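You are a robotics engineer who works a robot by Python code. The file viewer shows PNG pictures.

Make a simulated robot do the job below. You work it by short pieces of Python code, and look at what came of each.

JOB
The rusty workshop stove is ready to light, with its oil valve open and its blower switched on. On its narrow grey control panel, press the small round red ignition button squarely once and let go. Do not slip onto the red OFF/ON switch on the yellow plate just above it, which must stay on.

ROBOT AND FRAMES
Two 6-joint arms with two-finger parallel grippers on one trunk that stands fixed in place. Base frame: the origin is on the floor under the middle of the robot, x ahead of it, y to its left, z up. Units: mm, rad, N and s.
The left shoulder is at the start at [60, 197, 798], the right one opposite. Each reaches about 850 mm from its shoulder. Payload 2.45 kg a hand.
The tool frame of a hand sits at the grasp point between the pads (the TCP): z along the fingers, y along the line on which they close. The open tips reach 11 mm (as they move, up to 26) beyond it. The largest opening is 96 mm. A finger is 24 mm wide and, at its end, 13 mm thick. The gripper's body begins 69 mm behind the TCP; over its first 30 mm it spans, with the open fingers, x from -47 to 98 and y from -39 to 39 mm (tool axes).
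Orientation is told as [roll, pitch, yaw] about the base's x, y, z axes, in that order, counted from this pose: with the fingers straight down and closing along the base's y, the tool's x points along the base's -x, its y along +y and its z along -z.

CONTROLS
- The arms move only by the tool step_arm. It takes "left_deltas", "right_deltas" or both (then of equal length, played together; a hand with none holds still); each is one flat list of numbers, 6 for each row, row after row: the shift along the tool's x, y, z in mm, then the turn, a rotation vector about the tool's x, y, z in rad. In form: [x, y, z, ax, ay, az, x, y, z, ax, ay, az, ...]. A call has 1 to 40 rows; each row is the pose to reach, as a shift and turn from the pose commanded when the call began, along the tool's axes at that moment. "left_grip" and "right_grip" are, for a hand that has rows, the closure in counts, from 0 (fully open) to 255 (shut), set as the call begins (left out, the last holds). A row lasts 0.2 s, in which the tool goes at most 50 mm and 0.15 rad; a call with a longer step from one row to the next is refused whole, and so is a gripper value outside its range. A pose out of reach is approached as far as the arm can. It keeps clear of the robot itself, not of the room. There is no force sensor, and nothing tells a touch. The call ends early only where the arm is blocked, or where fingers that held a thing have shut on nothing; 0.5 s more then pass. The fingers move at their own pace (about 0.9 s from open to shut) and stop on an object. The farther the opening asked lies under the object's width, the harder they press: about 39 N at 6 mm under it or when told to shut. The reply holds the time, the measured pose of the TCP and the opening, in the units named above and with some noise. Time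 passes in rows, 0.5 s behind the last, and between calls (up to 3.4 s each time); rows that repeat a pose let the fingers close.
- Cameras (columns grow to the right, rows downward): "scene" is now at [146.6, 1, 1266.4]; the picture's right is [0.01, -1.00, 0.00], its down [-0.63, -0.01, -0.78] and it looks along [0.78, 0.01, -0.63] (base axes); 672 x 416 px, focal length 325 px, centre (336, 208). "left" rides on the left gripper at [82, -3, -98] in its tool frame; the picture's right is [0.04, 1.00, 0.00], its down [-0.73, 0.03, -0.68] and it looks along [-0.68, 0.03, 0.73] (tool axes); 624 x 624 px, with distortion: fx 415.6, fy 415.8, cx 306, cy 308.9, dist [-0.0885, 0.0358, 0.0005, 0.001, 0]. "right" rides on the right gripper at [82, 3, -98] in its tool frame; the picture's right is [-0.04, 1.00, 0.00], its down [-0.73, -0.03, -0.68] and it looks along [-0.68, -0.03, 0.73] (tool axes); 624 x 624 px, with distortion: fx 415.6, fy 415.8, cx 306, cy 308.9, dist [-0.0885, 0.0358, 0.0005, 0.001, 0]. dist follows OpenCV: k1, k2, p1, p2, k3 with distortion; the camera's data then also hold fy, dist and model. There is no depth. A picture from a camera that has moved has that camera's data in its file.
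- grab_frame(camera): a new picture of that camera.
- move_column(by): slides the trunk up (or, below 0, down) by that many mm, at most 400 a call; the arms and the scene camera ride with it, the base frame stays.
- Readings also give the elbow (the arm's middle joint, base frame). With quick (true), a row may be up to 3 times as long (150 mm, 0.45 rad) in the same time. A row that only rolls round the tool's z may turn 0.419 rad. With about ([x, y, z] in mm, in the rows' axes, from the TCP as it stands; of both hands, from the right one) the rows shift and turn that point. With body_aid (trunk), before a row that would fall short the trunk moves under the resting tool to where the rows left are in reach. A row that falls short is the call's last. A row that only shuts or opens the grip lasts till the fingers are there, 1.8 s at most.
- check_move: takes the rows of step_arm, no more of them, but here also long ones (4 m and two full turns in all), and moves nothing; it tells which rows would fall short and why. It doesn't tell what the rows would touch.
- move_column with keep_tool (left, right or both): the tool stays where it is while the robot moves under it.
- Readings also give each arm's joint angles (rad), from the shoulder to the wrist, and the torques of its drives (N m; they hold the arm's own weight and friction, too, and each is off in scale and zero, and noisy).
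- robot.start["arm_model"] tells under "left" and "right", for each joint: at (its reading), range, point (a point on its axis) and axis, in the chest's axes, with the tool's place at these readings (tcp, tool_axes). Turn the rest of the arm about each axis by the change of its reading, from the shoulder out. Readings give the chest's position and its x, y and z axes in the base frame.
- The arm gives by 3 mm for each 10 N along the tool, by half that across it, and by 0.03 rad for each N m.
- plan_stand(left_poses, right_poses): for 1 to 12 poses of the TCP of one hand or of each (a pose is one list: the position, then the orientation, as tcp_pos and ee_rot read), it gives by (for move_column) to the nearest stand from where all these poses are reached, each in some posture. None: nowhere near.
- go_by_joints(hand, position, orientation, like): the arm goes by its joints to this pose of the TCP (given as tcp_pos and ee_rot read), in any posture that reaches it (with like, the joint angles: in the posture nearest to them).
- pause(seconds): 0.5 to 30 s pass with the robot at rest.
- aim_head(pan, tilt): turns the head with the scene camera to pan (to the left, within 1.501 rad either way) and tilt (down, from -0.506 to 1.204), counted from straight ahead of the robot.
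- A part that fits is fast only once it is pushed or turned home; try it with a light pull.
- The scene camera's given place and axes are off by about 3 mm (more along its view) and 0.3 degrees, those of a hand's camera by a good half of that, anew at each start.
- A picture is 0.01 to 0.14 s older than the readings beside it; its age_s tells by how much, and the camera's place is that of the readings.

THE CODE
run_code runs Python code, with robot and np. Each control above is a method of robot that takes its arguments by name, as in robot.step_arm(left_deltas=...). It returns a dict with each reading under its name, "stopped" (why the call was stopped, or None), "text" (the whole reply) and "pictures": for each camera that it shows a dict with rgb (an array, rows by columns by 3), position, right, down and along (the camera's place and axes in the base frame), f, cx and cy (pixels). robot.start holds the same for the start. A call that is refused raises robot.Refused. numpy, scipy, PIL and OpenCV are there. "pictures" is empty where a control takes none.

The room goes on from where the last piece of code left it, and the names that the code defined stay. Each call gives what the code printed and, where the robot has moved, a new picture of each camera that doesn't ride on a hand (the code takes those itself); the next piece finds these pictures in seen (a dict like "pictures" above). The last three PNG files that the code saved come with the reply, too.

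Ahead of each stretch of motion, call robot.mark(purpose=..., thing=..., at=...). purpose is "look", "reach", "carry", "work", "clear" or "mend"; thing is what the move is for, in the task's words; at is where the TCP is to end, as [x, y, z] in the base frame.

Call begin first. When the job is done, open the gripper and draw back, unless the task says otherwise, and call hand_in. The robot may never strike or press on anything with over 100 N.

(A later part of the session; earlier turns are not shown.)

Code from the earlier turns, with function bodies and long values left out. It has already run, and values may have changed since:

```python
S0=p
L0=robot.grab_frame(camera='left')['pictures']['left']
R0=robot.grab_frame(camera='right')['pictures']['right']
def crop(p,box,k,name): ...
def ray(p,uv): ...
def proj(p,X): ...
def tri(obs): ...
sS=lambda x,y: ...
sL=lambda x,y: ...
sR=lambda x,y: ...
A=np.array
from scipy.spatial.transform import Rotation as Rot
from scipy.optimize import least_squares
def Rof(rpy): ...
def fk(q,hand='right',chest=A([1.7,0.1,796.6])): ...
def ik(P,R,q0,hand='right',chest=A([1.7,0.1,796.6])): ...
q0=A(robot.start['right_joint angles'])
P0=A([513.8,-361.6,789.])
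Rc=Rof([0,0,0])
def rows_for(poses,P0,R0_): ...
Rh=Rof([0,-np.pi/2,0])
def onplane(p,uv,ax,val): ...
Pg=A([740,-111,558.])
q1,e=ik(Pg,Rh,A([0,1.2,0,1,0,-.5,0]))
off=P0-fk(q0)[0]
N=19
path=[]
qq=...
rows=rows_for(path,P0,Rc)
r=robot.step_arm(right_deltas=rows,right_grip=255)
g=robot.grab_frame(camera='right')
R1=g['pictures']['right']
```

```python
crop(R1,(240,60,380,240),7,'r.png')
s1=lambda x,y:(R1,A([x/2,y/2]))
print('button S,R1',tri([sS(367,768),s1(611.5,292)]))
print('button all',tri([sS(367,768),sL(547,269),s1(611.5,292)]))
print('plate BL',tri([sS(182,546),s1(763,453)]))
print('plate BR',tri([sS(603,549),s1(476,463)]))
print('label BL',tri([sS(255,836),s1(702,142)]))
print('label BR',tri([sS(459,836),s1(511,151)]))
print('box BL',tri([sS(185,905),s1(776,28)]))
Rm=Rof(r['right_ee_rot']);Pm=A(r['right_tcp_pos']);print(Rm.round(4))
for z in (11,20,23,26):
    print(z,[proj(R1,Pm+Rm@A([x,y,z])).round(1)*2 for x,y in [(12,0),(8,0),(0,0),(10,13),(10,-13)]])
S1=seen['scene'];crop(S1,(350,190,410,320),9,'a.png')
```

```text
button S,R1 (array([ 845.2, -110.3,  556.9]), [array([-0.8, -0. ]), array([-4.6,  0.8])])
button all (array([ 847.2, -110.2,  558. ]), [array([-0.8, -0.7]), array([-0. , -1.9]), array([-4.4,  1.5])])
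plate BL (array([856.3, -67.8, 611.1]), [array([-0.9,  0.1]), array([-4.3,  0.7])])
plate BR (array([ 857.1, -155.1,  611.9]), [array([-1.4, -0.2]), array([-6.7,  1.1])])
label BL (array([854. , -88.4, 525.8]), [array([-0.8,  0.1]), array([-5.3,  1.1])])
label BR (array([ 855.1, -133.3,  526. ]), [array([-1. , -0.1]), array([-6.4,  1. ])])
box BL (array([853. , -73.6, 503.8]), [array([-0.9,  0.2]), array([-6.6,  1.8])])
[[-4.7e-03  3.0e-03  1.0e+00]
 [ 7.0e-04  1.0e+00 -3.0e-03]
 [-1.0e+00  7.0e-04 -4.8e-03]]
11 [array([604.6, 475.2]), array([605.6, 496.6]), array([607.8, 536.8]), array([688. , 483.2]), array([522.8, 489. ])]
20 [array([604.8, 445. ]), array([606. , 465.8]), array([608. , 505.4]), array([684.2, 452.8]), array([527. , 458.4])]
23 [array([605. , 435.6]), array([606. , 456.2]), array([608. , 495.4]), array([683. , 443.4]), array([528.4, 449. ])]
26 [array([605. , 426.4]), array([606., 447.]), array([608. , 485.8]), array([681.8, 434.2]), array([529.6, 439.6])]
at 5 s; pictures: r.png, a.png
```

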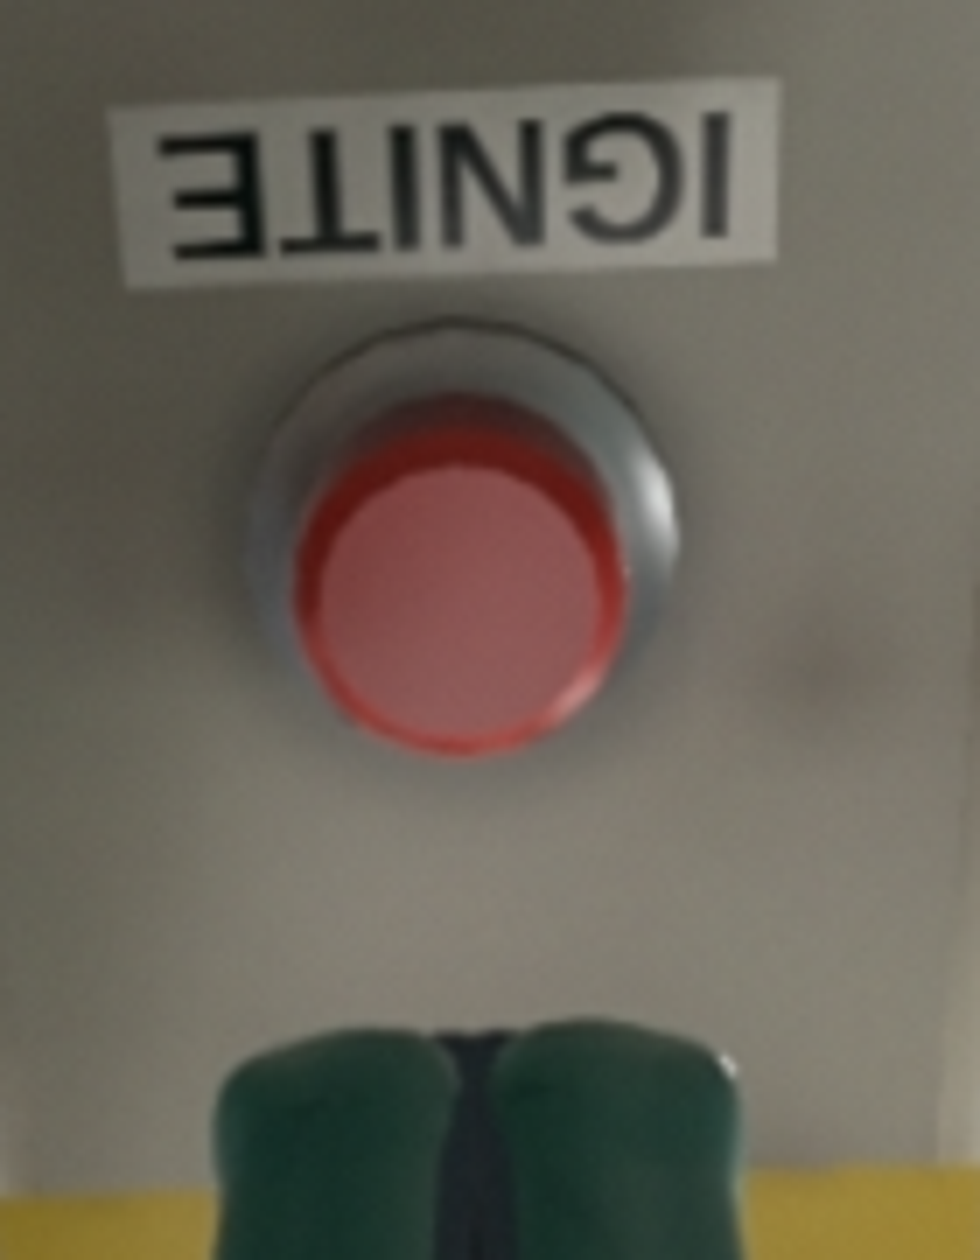

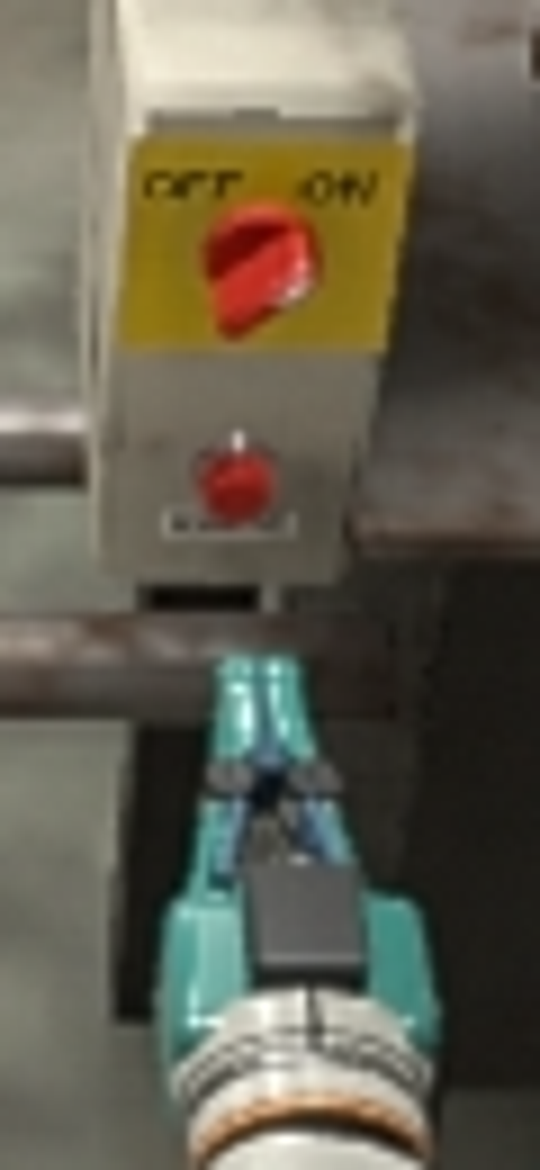

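```python
print('tip in scene',proj(S1,Pm+Rm@A([-12,0,26])),proj(S1,Pm+Rm@A([-10,0,24])),(350+259/9,190+655/9))
Pm1,Rm1=Pm.copy(),Rm.copy()
T=A([793,-111,558.5])
d=Rm.T@(T-Pm);print(d)
robot.mark(purpose='reach',thing='small round red ignition button',at=T.tolist())
rows=[]
for s_ in (.2,.5,.8,1): rows+=list(d*s_)+[0,0,0]
r=robot.step_arm(right_deltas=[float(v) for v in rows])
print(r['text'],r['stopped'])
R2=robot.grab_frame(camera='right')['pictures']['right']
print({k:v for k,v in R2.items() if k!='rgb'})
Rm2=Rof(r['right_ee_rot']);Pm2=A(r['right_tcp_pos']);r2=r
crop(R2,(0,0,624,624),2,'a.png');crop(R2,(230,80,380,240),7,'r.png')
```

```text
tip in scene [377.64486618 260.21829122] [377.64741322 261.23326034] (378.77777777777777, 262.77777777777777)
[ 3.5552279  -2.24883337 51.22443853]
time_s: 6.0
left_tcp_pos: [507.0, 94.0, 770.7]
left_ee_rot: [0.002, 0.003, 0.0]
left_finger_gap: 96.3
left_joint angles: [-0.353, 0.574, 0.0, 1.52, -0.351, 1.197, 0.508]
left_joint torques: [-5.4, -12.82, 0.46, -6.48, -0.04, 0.13, 0.01]
left_elbow: [259.0, 218.3, 1066.2]
right_tcp_pos: [793.3, -109.8, 556.2]
right_ee_rot: [0.137, -1.566, -0.137]
right_finger_gap: 0.0
right_joint angles: [0.0, 1.541, 0.0, 1.072, 0.003, -1.038, -0.351]
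right_joint torques: [-5.36, -21.76, -1.11, -8.98, -0.22, -1.74, 0.07]
right_elbow: [397.4, -188.9, 772.8]
right joints allow a turn about the tool's z of: [3.316, -2.618]
trunk travel left (down, up): [-273.0, 317.0]
chest position: [1.8, 0.1, 796.6]
chest axes: [[1.0, -0.0001, -0.0008], [0.0001, 1.0, 0.0], [0.0008, 0.0, 1.0]]
head pan, tilt: [0.012, 0.681] None
{'position': array([ 694.2, -106. ,  476.9]), 'right': array([9.000e-04, 9.992e-01, 4.070e-02]), 'down': array([-0.6765, -0.0293,  0.7359]), 'along': array([ 0.7364, -0.0282,  0.676 ]), 'f': 415.6, 'cx': 306.0, 'cy': 308.9, 'fy': 415.8, 'dist': array([-0.0885,  0.0358,  0.0005,  0.001 ,  0.    ]), 'model': 'radial', 'age_s': 0.039}
at 6 s; pictures: scene, a.png, r.png
```

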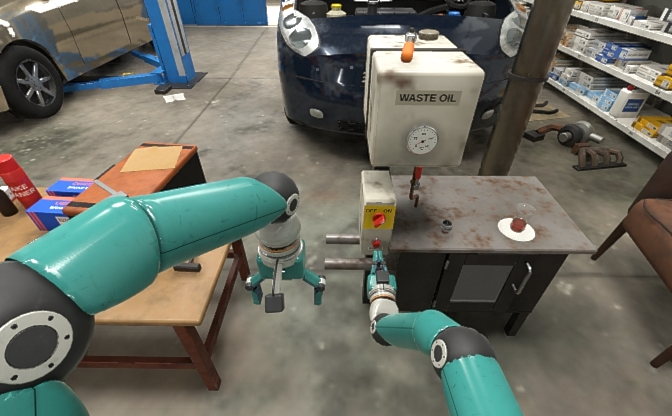

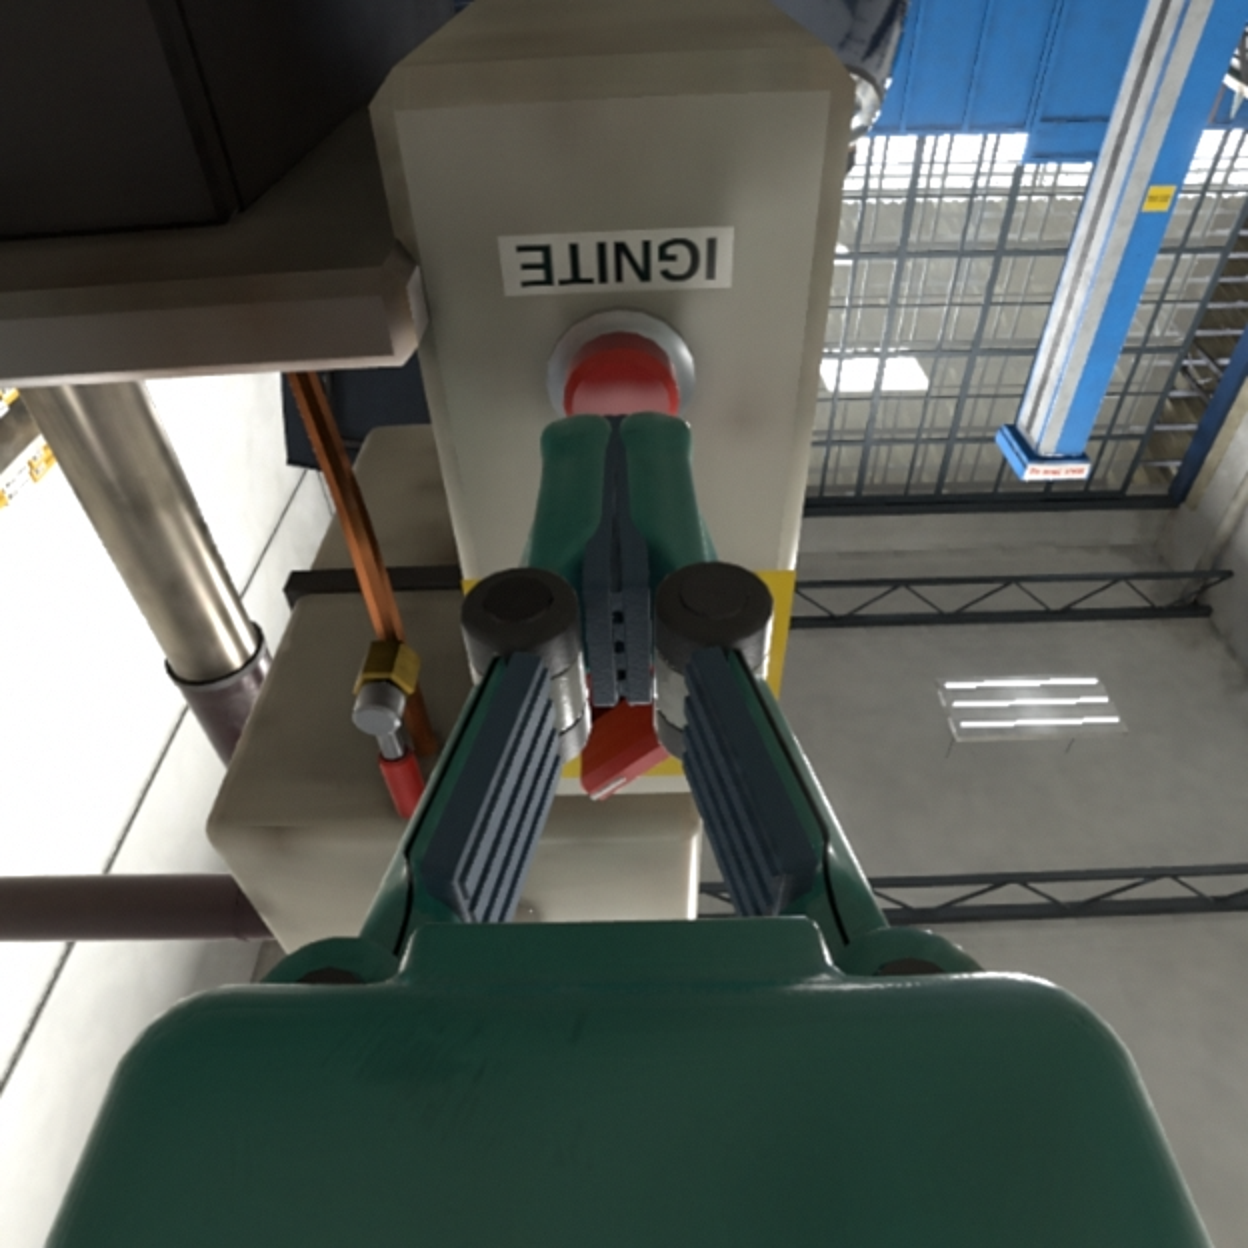

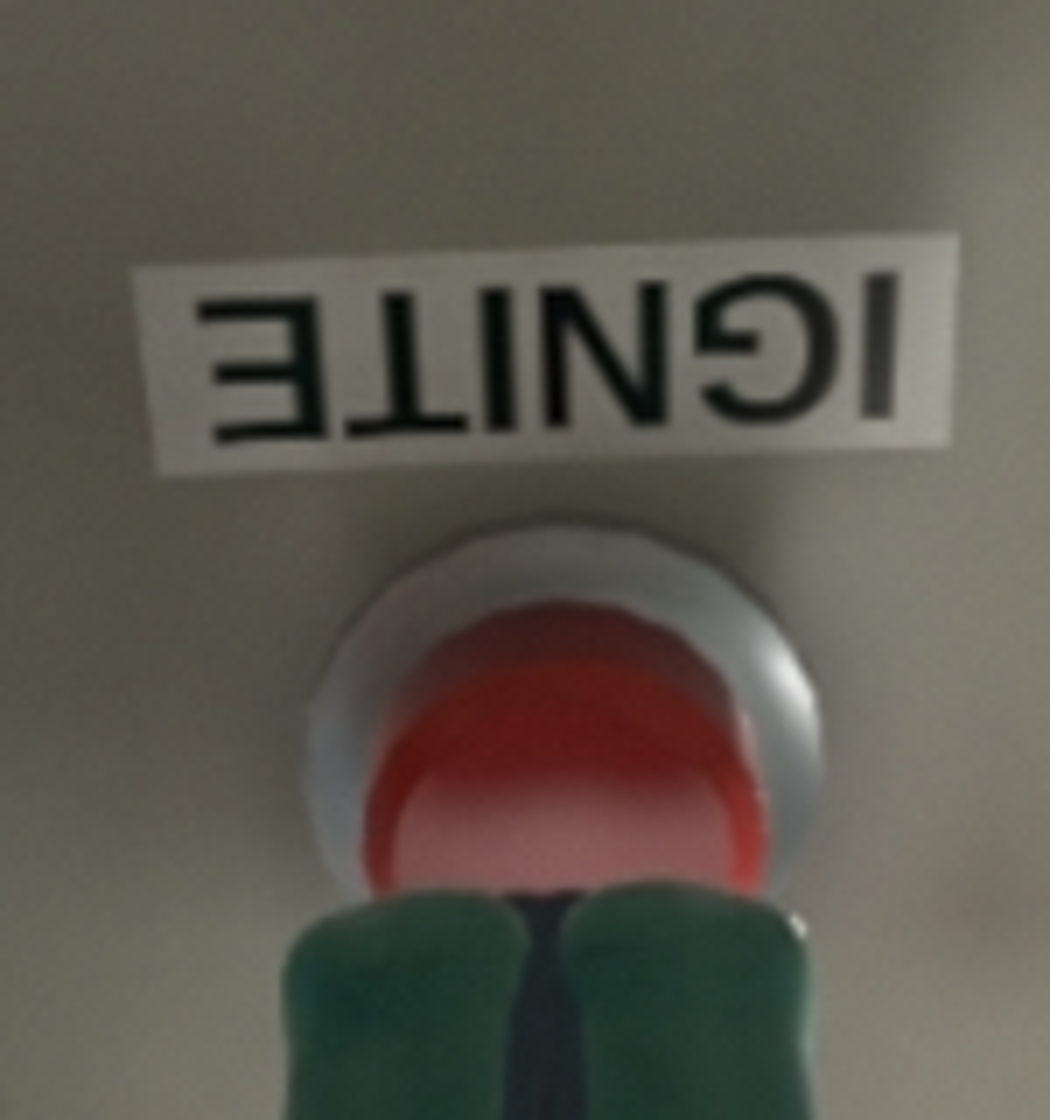

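```python
print(fk(A([-0.007, 1.438, 0.0, 1.388, 0.01, -1.251, -0.353]))[0],fk(A(r2['right_joint angles']))[0])
c1=lambda x,y:(R1,A([240+x/7,60+y/7])-.5)
c2=lambda x,y:(R2,A([230+x/7,80+y/7])-.5)
for n,a,b in [('lab',(108,107),(131,268)),('lab',(782,77),(960,232)),('lab',(777,260),(950,446)),('lab',(127,290),(157,477)),('bezL',(244,540),(304,760)),('bezR',(680,535),(823,745)),('bezB',(457,318),(563,515)),('btnL',(293,590),(362,850)),('btnR',(628,585),(768,840)),('face',(460,603),(565,865))]:
    print(n,tri([c1(*a),c2(*b)]))
s2=lambda x,y:(R2,A([x/2,y/2]))
print('plate',tri([s1(763,453),s2(795,570)]),tri([s1(476,463),s2(461,580)]))
print('box',tri([s1(776,28),s2(830,91)]),tri([s1(427,44),s2(395,111)]))
print('top corner',tri([s1(425,260),s2(392,365)]))
S2=seen['scene'];crop(S2,(355,225,405,290),16,'a.png')
print('tip in scene',(proj(S2,Pm2+Rm2@A([-12,0,26]))-[355,225])*16)
g=robot.grab_frame(camera='right');print({k:v for k,v in g.items() if k!='pictures'});R2b=g['pictures']['right'];print({k:v for k,v in R2b.items() if k!='rgb'})
crop(R2b,(230,80,380,240),7,'r.png')
```

```text
[ 741.75989591 -108.255703    562.99125061] [ 793.15388003 -110.29018825  559.1615755 ]
lab (array([ 845.5, -128.9,  523.5]), [array([0.9, 0.2]), array([-1.2, -0.2])])
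lab (array([845.3, -86.7, 523.4]), [array([-0.3,  0.2]), array([ 0.4, -0.2])])
lab (array([846.1, -86.6, 534.6]), [array([-0.2,  0.1]), array([ 0.3, -0.1])])
lab (array([ 848.5, -129.3,  535.4]), [array([0.8, 0.2]), array([-1. , -0.1])])
bezL (array([ 850.1, -123. ,  553.1]), [array([0.8, 0.1]), array([-1.,  0.])])
bezR (array([854.4, -92.3, 555.5]), [array([0., 0.]), array([0., 0.])])
bezB (array([ 844.3, -107.4,  536.9]), [array([ 0.5, -0. ]), array([-0.6,  0.1])])
btnL (array([ 836. , -118.8,  551.6]), [array([0.7, 0. ]), array([-0.9,  0. ])])
btnR (array([837.5, -96.7, 552.7]), [array([0.2, 0. ]), array([-0.2,  0.1])])
face (array([ 835.7, -107.8,  552.8]), [array([ 0.5, -0. ]), array([-0.5,  0.1])])
plate (array([854.5, -65.7, 609.7]), [array([-0.2,  0.1]), array([ 0.3, -0. ])]) (array([ 855.5, -150.3,  610.4]), [array([0.5, 0.1]), array([-0.6, -0. ])])
box (array([844. , -72.5, 502.5]), [array([-0.6,  0.7]), array([ 0.8, -0.8])]) (array([ 850.9, -144.5,  503.3]), [array([1.9, 1.3]), array([-2.5, -1.6])])
top corner (array([ 845. , -152.2,  546.7]), [array([0.6, 0.2]), array([-0.7, -0.2])])
tip in scene [341.5413778  375.48878658]
{'stopped': None, 'text': 'taken', 'taken': ''}
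{'position': array([ 694.2, -106. ,  476.9]), 'right': array([9.000e-04, 9.992e-01, 4.070e-02]), 'down': array([-0.6765, -0.0293,  0.7359]), 'along': array([ 0.7364, -0.0282,  0.676 ]), 'f': 415.6, 'cx': 306.0, 'cy': 308.9, 'fy': 415.8, 'dist': array([-0.0885,  0.0358,  0.0005,  0.001 ,  0.    ]), 'model': 'radial', 'age_s': 0.039}
at 6 s; pictures: a.png, r.png
```

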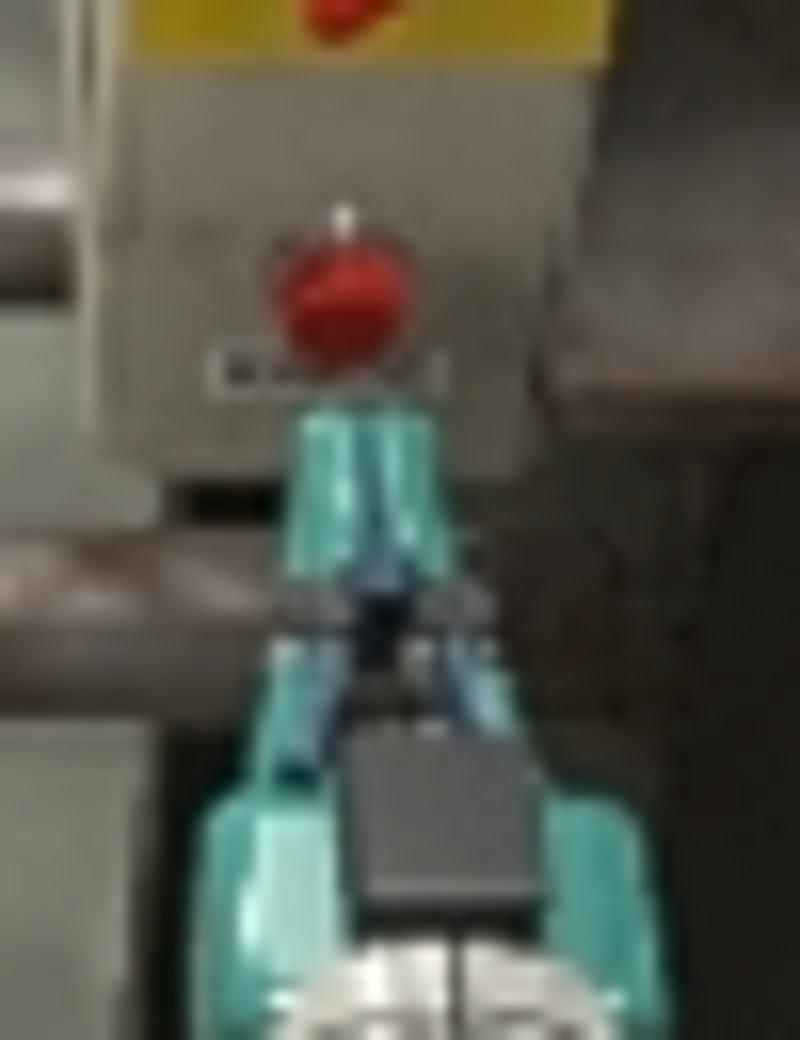

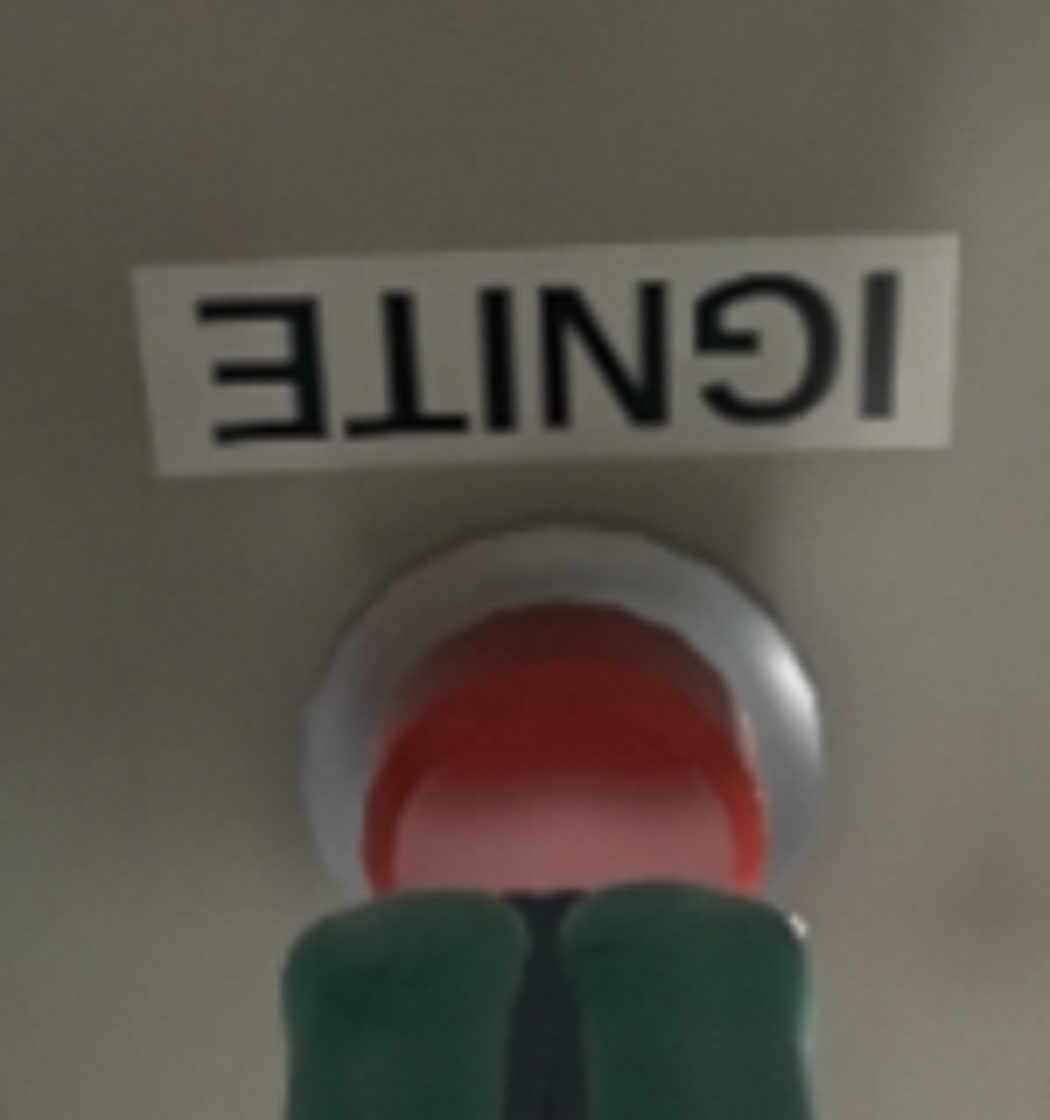

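```python
def adj(p,dp,dr,wp=np.zeros(3),wr=np.zeros(3)):
    B=np.c_[p['right'],p['down'],p['along']]
    q=dict(p);q['position']=p['position']+B@dp+wp
    B=Rot.from_rotvec(wr).as_matrix()@B@Rot.from_rotvec(dr).as_matrix()
    q['right'],q['down'],q['along']=B.T;return q
e1=lambda x,y:('R1',A([240+x/7,60+y/7]));e2=lambda x,y:('R2',A([230+x/7,80+y/7]))
h1=lambda x,y:('R1',A([x/2,y/2]));h2=lambda x,y:('R2',A([x/2,y/2]))
oS=lambda x,y:('S',sS(x,y)[1]);oL=lambda x,y:('L',sL(x,y)[1]);oR=lambda x,y:('R0',sR(x,y)[1])
F={'labBR':(0,[e1(108,107),e2(131,268),oS(459,836)]),
'labBL':(0,[e1(782,77),e2(960,232),oS(255,836),oL(701,198)]),
'labTL':(0,[e1(777,260),e2(950,446),oL(689,245)]),
'labTR':(0,[e1(127,290),e2(157,477)]),
'plBL':(-1,[h1(763,453),h2(795,570),oS(182,546),oL(692,553)]),
'plBR':(-1,[h1(476,463),h2(461,580),oS(603,549)]),
'plTL':(-1,[oS(198,217),oR(779,817)]),
'plTR':(-1,[oS(645,222),oL(62,981)]),
'boxBL':(0,[h1(776,28),h2(830,91),oS(185,905),oL(808,120)]),
'boxBR':(0,[h1(427,44),h2(395,111),oS(528,908)]),
'boxTR':(0,[oS(622,183),oL(55,1043),oR(333,893)]),
'boxTL':(0,[oS(226,180),oR(779,877)]),
'btn':(None,[e1(460,603),e2(565,865),oS(367,770),oL(547,269)]),
}
names=list(F)
def run(half,verbose=True):
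    sig=np.r_[[3,3,5],[.005]*3,[1.8,1.8,3],[.003]*3,[1.8,1.8,3],[.003]*3,([.6,.8,1.2]+[.0015]*3)*3,[.015,.003],[1.5,1.5]]
    n=len(sig)
    def unpack(v):
        a=v[:n]*sig
        C={'S':adj(S0,a[0:3],a[3:6]),'L':adj(L0,a[6:9],a[9:12])}
        for i,(k,p) in enumerate([('R0',R0),('R1',R1),('R2',R2)]):
            C[k]=adj(p,a[12:15],a[15:18],a[18+6*i:21+6*i],a[21+6*i:24+6*i])
        return a,C,v[n],v[n+1:].reshape(-1,3)
    T1=A([741.7,-108.4,561.4]);T2=A([793.1,-110.1,558.5])
    def res(v):
        a,C,xp,X=unpack(v);o=list(v[:n])
        for nm,x in zip(names,X):
            off_,obs=F[nm]
            if off_ is not None:o.append((x[0]-xp-off_-a[36]*(x[1]+110)-a[37]*(x[2]-558))/.5)
            for k,uv in obs:
                o+=list((proj(C[k],x)-(uv-(half if k!='S' else 0)))/.45)
        for k,T,Rr,i,uvS in [('R1',T1,Rm1,1,A([378.8,262.8])),('R2',T2,Rm2,2,A([355+366/16,225+402/16]))]:
            T=T+a[18+6*i:21+6*i]
            o+=list((proj(C[k],T+Rr@A([11+a[38],0,25+a[39]]))-(A([307.8,207.4])-half))/.7)
            o+=list((proj(C['S'],T+Rr@A([-11-a[38],0,25+a[39]]))-uvS)/.5)
        return A(o)
    X0=[tri([({'S':S0,'L':L0,'R0':R0,'R1':R1,'R2':R2}[k],uv) for k,uv in F[nm][1]])[0] for nm in names]
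    s=least_squares(res,np.r_[np.zeros(n),854,np.ravel(X0)])
    a,C,xp,X=unpack(s.x)
    cov=np.linalg.inv(s.jac.T@s.jac)
    print('cost',s.cost*2,len(s.fun)-len(s.x),'panel',xp.round(1),'btn',X[-1].round(1),np.sqrt(np.diag(cov))[-3:].round(1))
    print(a.round(3));return a,C,xp,X
run(0);a,C,xp,X=run(.5)
for nm,x in zip(names,X):print(nm,x.round(1))
print('bezel',[onplane(C['R1'],e1(*u)[1]-.5,0,xp).round(1) for u in [(244,540),(680,535),(457,314)]])
print('btn',[onplane(C['R1'],e1(*u)[1]-.5,0,X[-1][0]).round(1) for u in [(320,603),(601,600),(460,465),(462,741)]])
```

```text
cost 39.440407181948096 58 panel 860.7 btn [ 847.1 -109.5  560.1] [1.3 0.6 1. ]
[-1.540e-01 -1.250e+00  1.436e+00  5.000e-03 -4.000e-03  3.000e-03
  3.670e-01 -2.760e-01  1.959e+00  2.000e-03 -1.000e-03 -2.000e-03
 -1.448e+00  1.885e+00 -1.562e+00 -2.000e-03 -2.000e-03  1.000e-03
 -8.000e-03 -3.300e-02  2.570e-01  0.000e+00 -0.000e+00  0.000e+00
 -5.900e-02  1.930e-01  7.070e-01  1.000e-03 -1.000e-03  0.000e+00
 -9.000e-03 -2.470e-01 -7.540e-01 -0.000e+00  0.000e+00 -1.000e-03
  7.000e-03 -0.000e+00  5.510e-01  3.480e-01]
cost 39.060030236826826 58 panel 860.6 btn [ 847.  -109.6  559.9] [1.3 0.6 1. ]
[-1.600e-01 -1.216e+00  1.554e+00  4.000e-03 -4.000e-03  3.000e-03
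  5.860e-01 -5.200e-02  2.094e+00  1.000e-03 -0.000e+00 -2.000e-03
 -1.313e+00  2.076e+00 -1.671e+00 -2.000e-03 -1.000e-03  1.000e-03
 -1.000e-02 -1.000e-02  2.880e-01  0.000e+00 -0.000e+00  0.000e+00
 -7.700e-02  1.760e-01  6.830e-01  1.000e-03 -1.000e-03  0.000e+00
 -1.100e-02 -2.980e-01 -8.030e-01 -0.000e+00  0.000e+00 -1.000e-03
  6.000e-03 -0.000e+00  5.590e-01  2.860e-01]
labBR [ 860.4 -132.9  528.8]
labBL [860.6 -86.5 528.8]
labTL [860.9 -86.4 541.1]
labTR [ 860.5 -132.9  540.9]
plBL [859.9 -66.  616. ]
plBR [ 859.4 -154.   615.6]
plTL [860.  -66.  703.3]
plTR [ 859.4 -152.9  703.4]
boxBL [860.9 -70.5 505.8]
boxBR [ 860.4 -148.9  505.5]
boxTR [ 860.1 -149.6  713.4]
boxTL [860.9 -70.7 713.4]
btn [ 847.  -109.6  559.9]
bezel [array([ 860.6, -126. ,  559.4]), array([860.6, -93.2, 560.4]), array([ 860.6, -109.3,  543.7])]
btn [array([ 847. , -119.7,  559.3]), array([847. , -99.6, 560. ]), array([ 847. , -109.3,  550. ]), array([ 847. , -110. ,  570.2])]
at 6 s; pictures: none, as the robot has not moved
```

```python
d=Rm2.T@A([38.0,0.4,1.8])
robot.mark(purpose='work',thing='small round red ignition button',at=[831,-109.6,560])
rows=[]
for z,l in ((8,.5),(17,1),(24,1),(29,1),(33,1),(36,1),(38,1)): rows+=[d[0]*l,d[1]*l,z,0,0,0]
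r=robot.step_arm(right_deltas=[float(v) for v in rows]);r3=r
print(r['text'],r['stopped'])
R3=robot.grab_frame(camera='right')['pictures']['right']
print({k:v for k,v in R3.items() if k!='rgb'})
print(fk(A(r['right_joint angles']))[0])
S3=robot.grab_frame(camera='scene')['pictures']['scene']
crop(R3,(0,0,624,624),2,'a.png');crop(R3,(230,120,390,280),7,'r.png');crop(S3,(350,190,410,280),11,'l.png')
```

```text
time_s: 7.8
left_tcp_pos: [506.7, 94.0, 770.9]
left_ee_rot: [0.002, 0.003, 0.0]
left_finger_gap: 96.3
left_joint angles: [-0.353, 0.574, 0.0, 1.52, -0.351, 1.197, 0.508]
left_joint torques: [-5.44, -13.01, 0.46, -6.27, -0.05, 0.09, 0.03]
left_elbow: [259.0, 218.3, 1066.2]
right_tcp_pos: [826.2, -110.9, 556.9]
right_ee_rot: [0.055, -1.566, -0.056]
right_finger_gap: 0.0
right_joint angles: [0.0, 1.646, 0.0, 0.782, 0.005, -0.853, -0.353]
right_joint torques: [-5.37, -24.15, -1.48, -13.58, -0.26, -1.75, 0.12]
right_elbow: [390.9, -173.8, 740.0]
right joints allow a turn about the tool's z of: [3.316, -2.618]
trunk travel left (down, up): [-273.0, 317.0]
chest position: [1.4, 0.1, 796.6]
chest axes: [[1.0, -0.0001, -0.0004], [0.0001, 1.0, 0.0], [0.0004, 0.0, 1.0]]
head pan, tilt: [0.012, 0.681] None
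{'position': array([ 727.4, -105.8,  476.3]), 'right': array([0.0017, 0.9992, 0.0393]), 'down': array([-0.6742, -0.0278,  0.738 ]), 'along': array([ 0.7385, -0.0278,  0.6737]), 'f': 415.6, 'cx': 306.0, 'cy': 308.9, 'fy': 415.8, 'dist': array([-0.0885,  0.0358,  0.0005,  0.001 ,  0.    ]), 'model': 'radial', 'age_s': 0.034}
[ 827.66615443 -110.86240517  559.97651169]
at 8 s; pictures: scene, a.png, r.png, l.png
```

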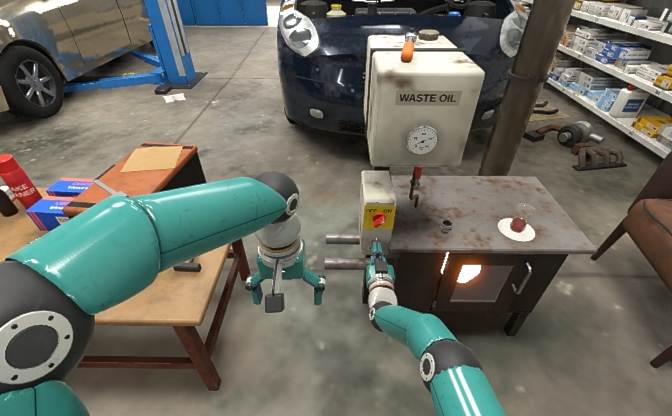

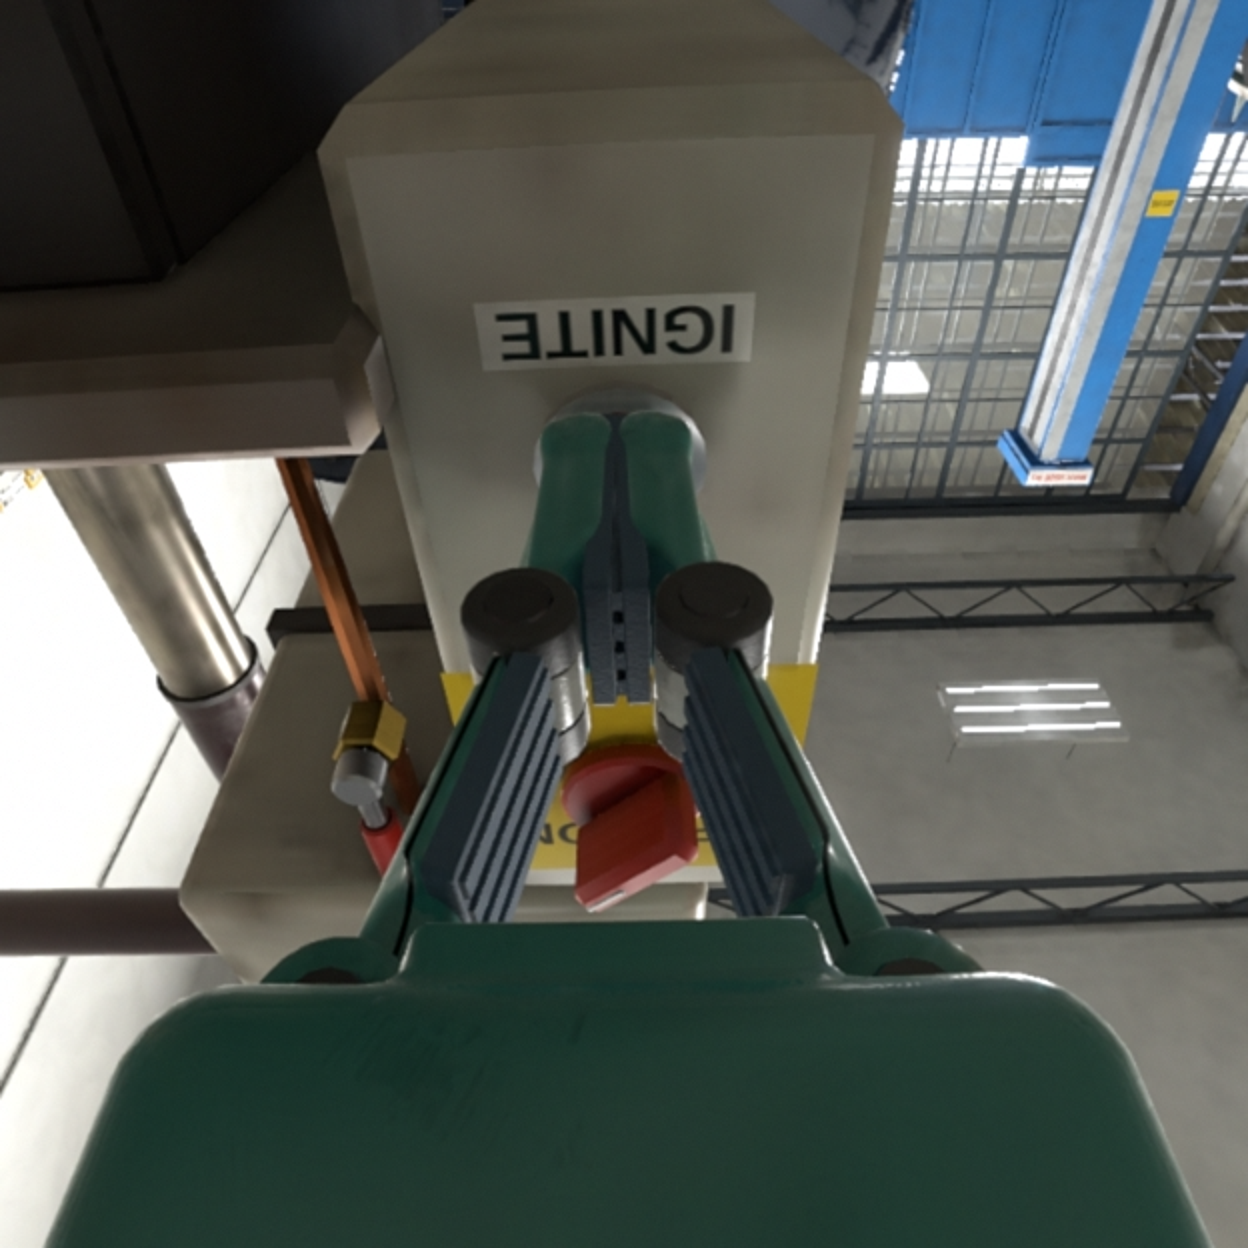

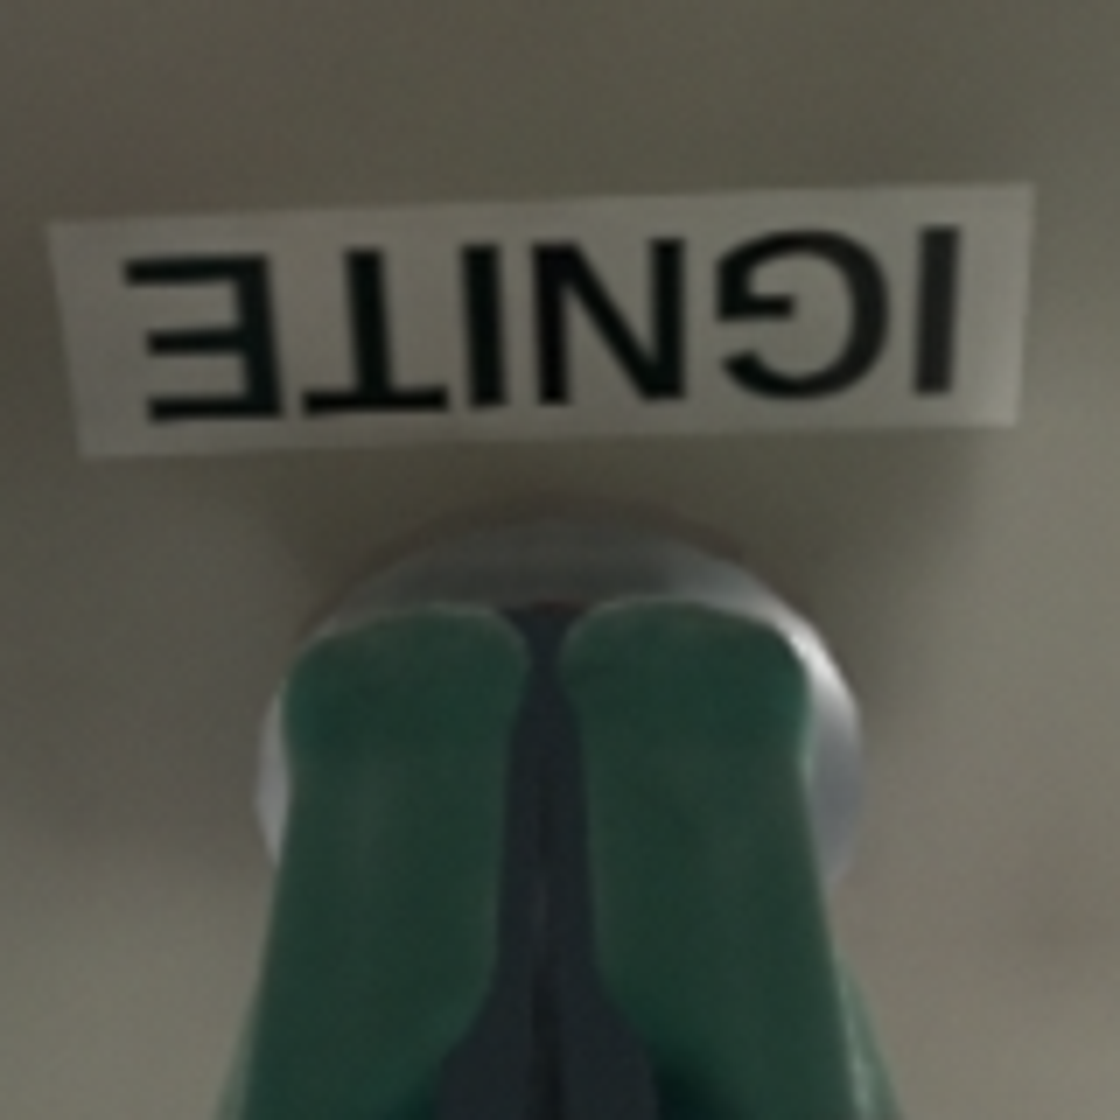

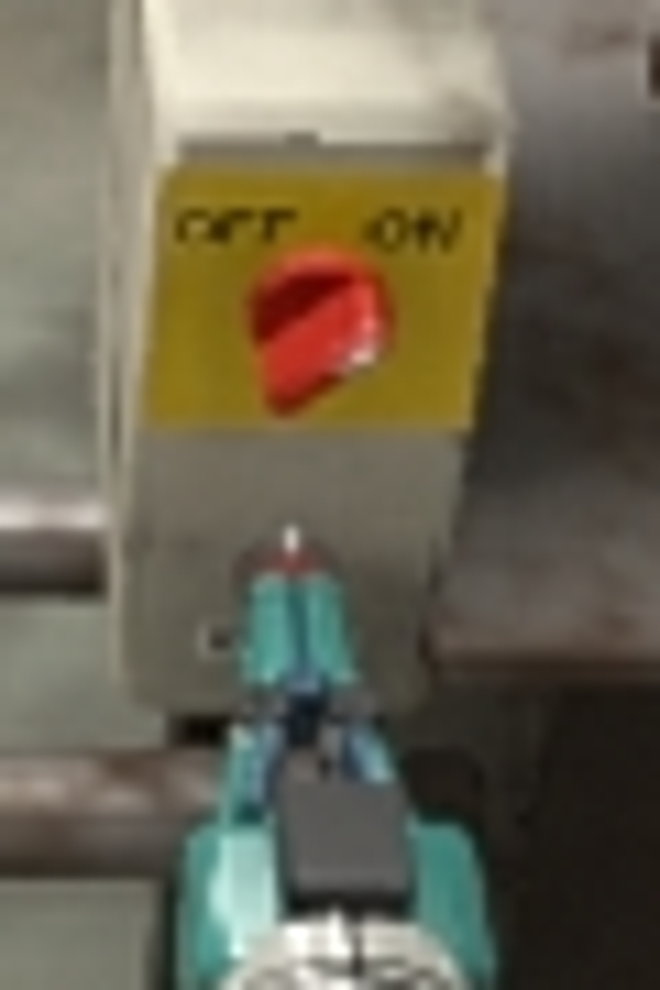

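```python
robot.mark(purpose='clear',thing='small round red ignition button',at=[691,-110,560])
rows=[]
for z in (-10,-28,-50): rows+=[0,0,z,0,0,0]
r=robot.step_arm(right_deltas=rows);print(r['right_tcp_pos'],r['stopped'])
if r['stopped'] is None:
    rows=[]
    for z in (-20,-42,-63,-80,-90): rows+=[0,0,z,0,0,0]
    r=robot.step_arm(right_deltas=rows,right_grip=0);print(r['text'],r['stopped'])
R4=robot.grab_frame(camera='right')['pictures']['right']
S4=robot.grab_frame(camera='scene')['pictures']['scene']
crop(R4,(0,0,624,624),2,'r.png');crop(S4,(340,150,560,320),5,'a.png')
```

```text
[778.4, -110.8, 558.7] None
time_s: 10.4
left_tcp_pos: [507.0, 94.0, 770.7]
left_ee_rot: [0.002, 0.005, 0.0]
left_finger_gap: 96.3
left_joint angles: [-0.353, 0.576, 0.0, 1.52, -0.351, 1.197, 0.508]
left_joint torques: [-5.32, -13.58, 0.48, -6.01, -0.05, 0.06, 0.05]
left_elbow: [259.0, 218.3, 1066.2]
right_tcp_pos: [687.8, -110.1, 558.2]
right_ee_rot: [0.611, -1.569, -0.609]
right_finger_gap: 96.2
right_joint angles: [-0.002, 1.389, 0.0, 1.628, 0.0, -1.443, -0.347]
right_joint torques: [-5.08, -18.58, -1.6, -6.0, -0.27, -1.71, 0.11]
right_elbow: [397.8, -207.3, 822.4]
right joints allow a turn about the tool's z of: [3.316, -2.618]
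trunk travel left (down, up): [-273.0, 317.0]
chest position: [1.7, 0.1, 796.6]
chest axes: [[1.0, 0.0, -0.0008], [0.0, 1.0, 0.0], [0.0008, 0.0, 1.0]]
head pan, tilt: [0.012, 0.681] None
at 10 s; pictures: scene, r.png, a.png
```

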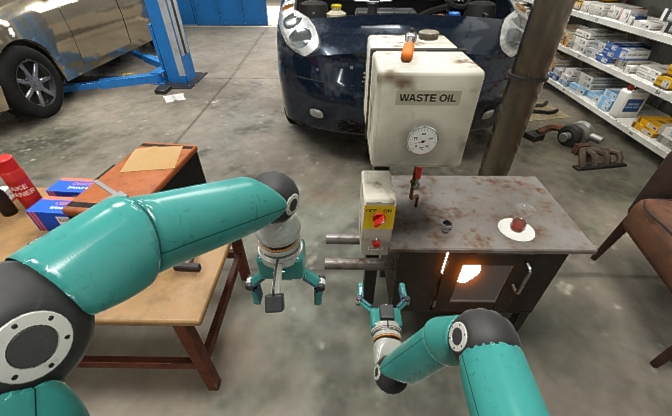

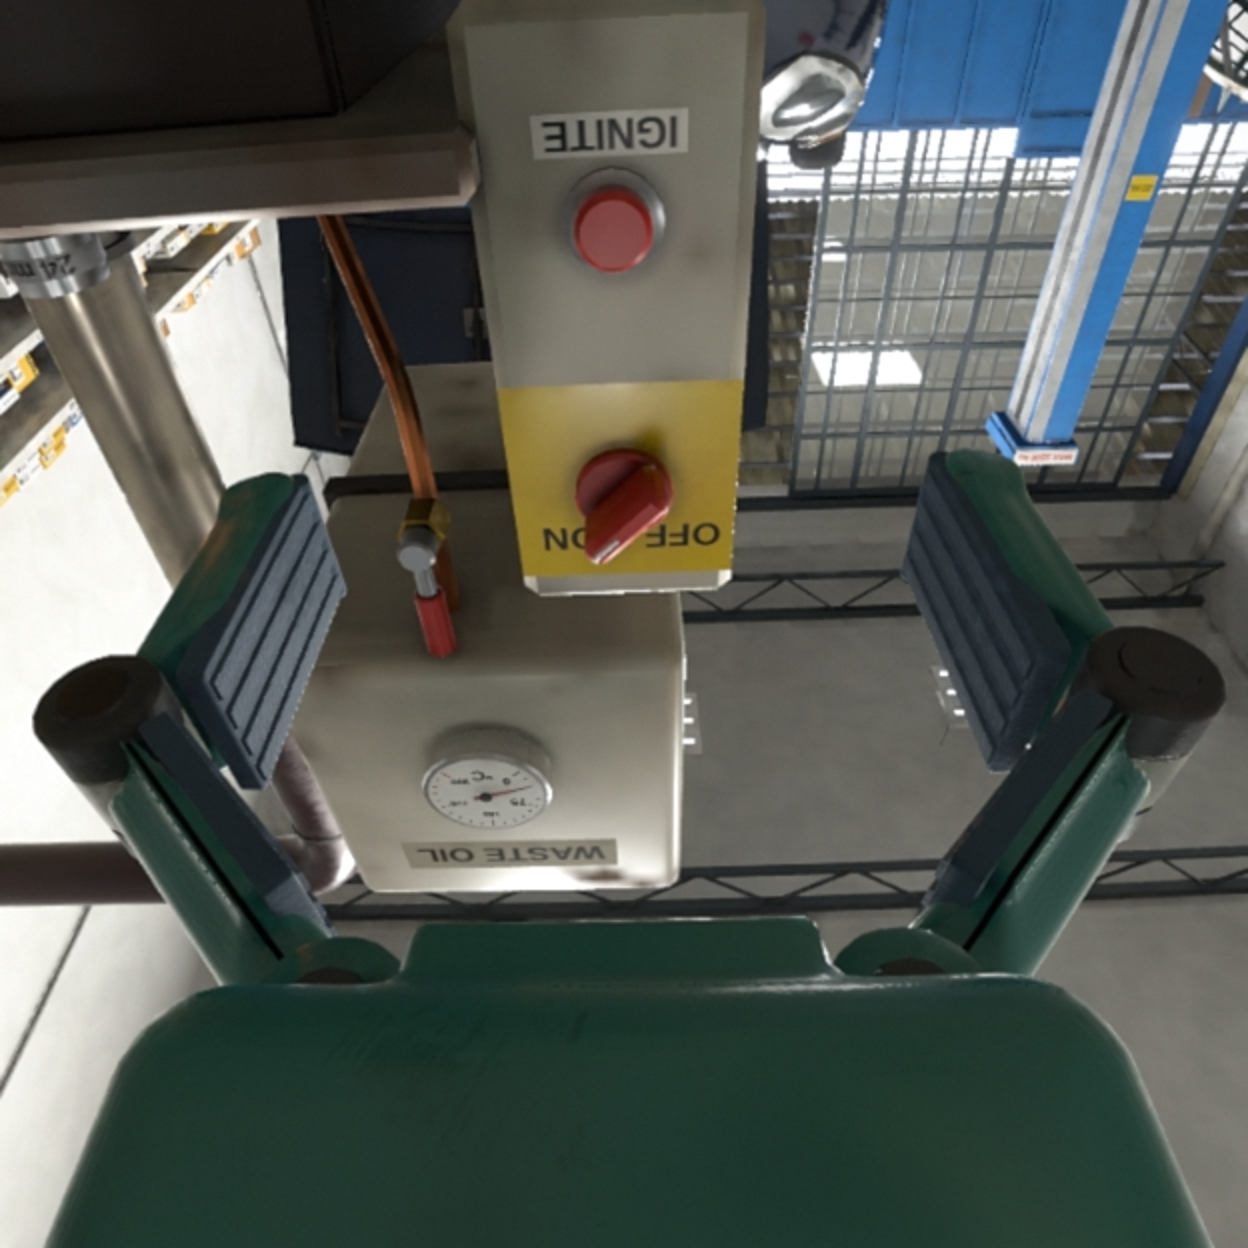

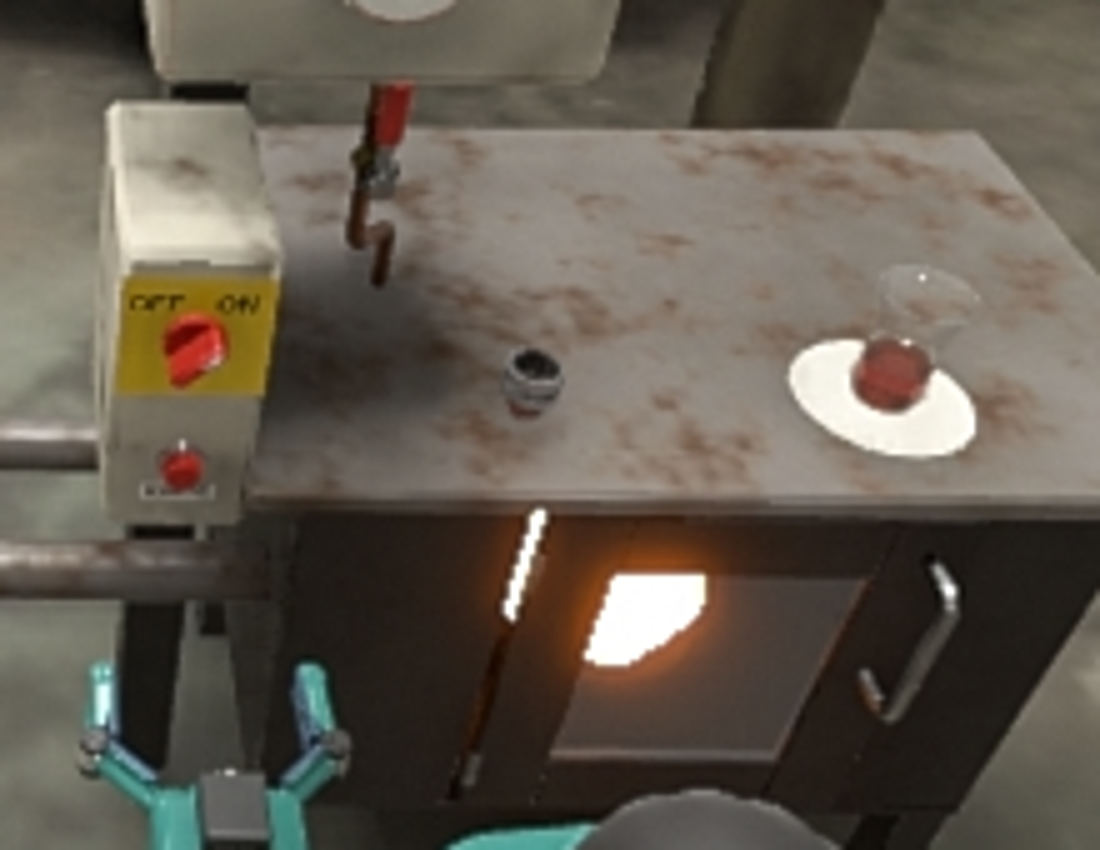

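Request:
hand_in()

```text
Handed in.
```

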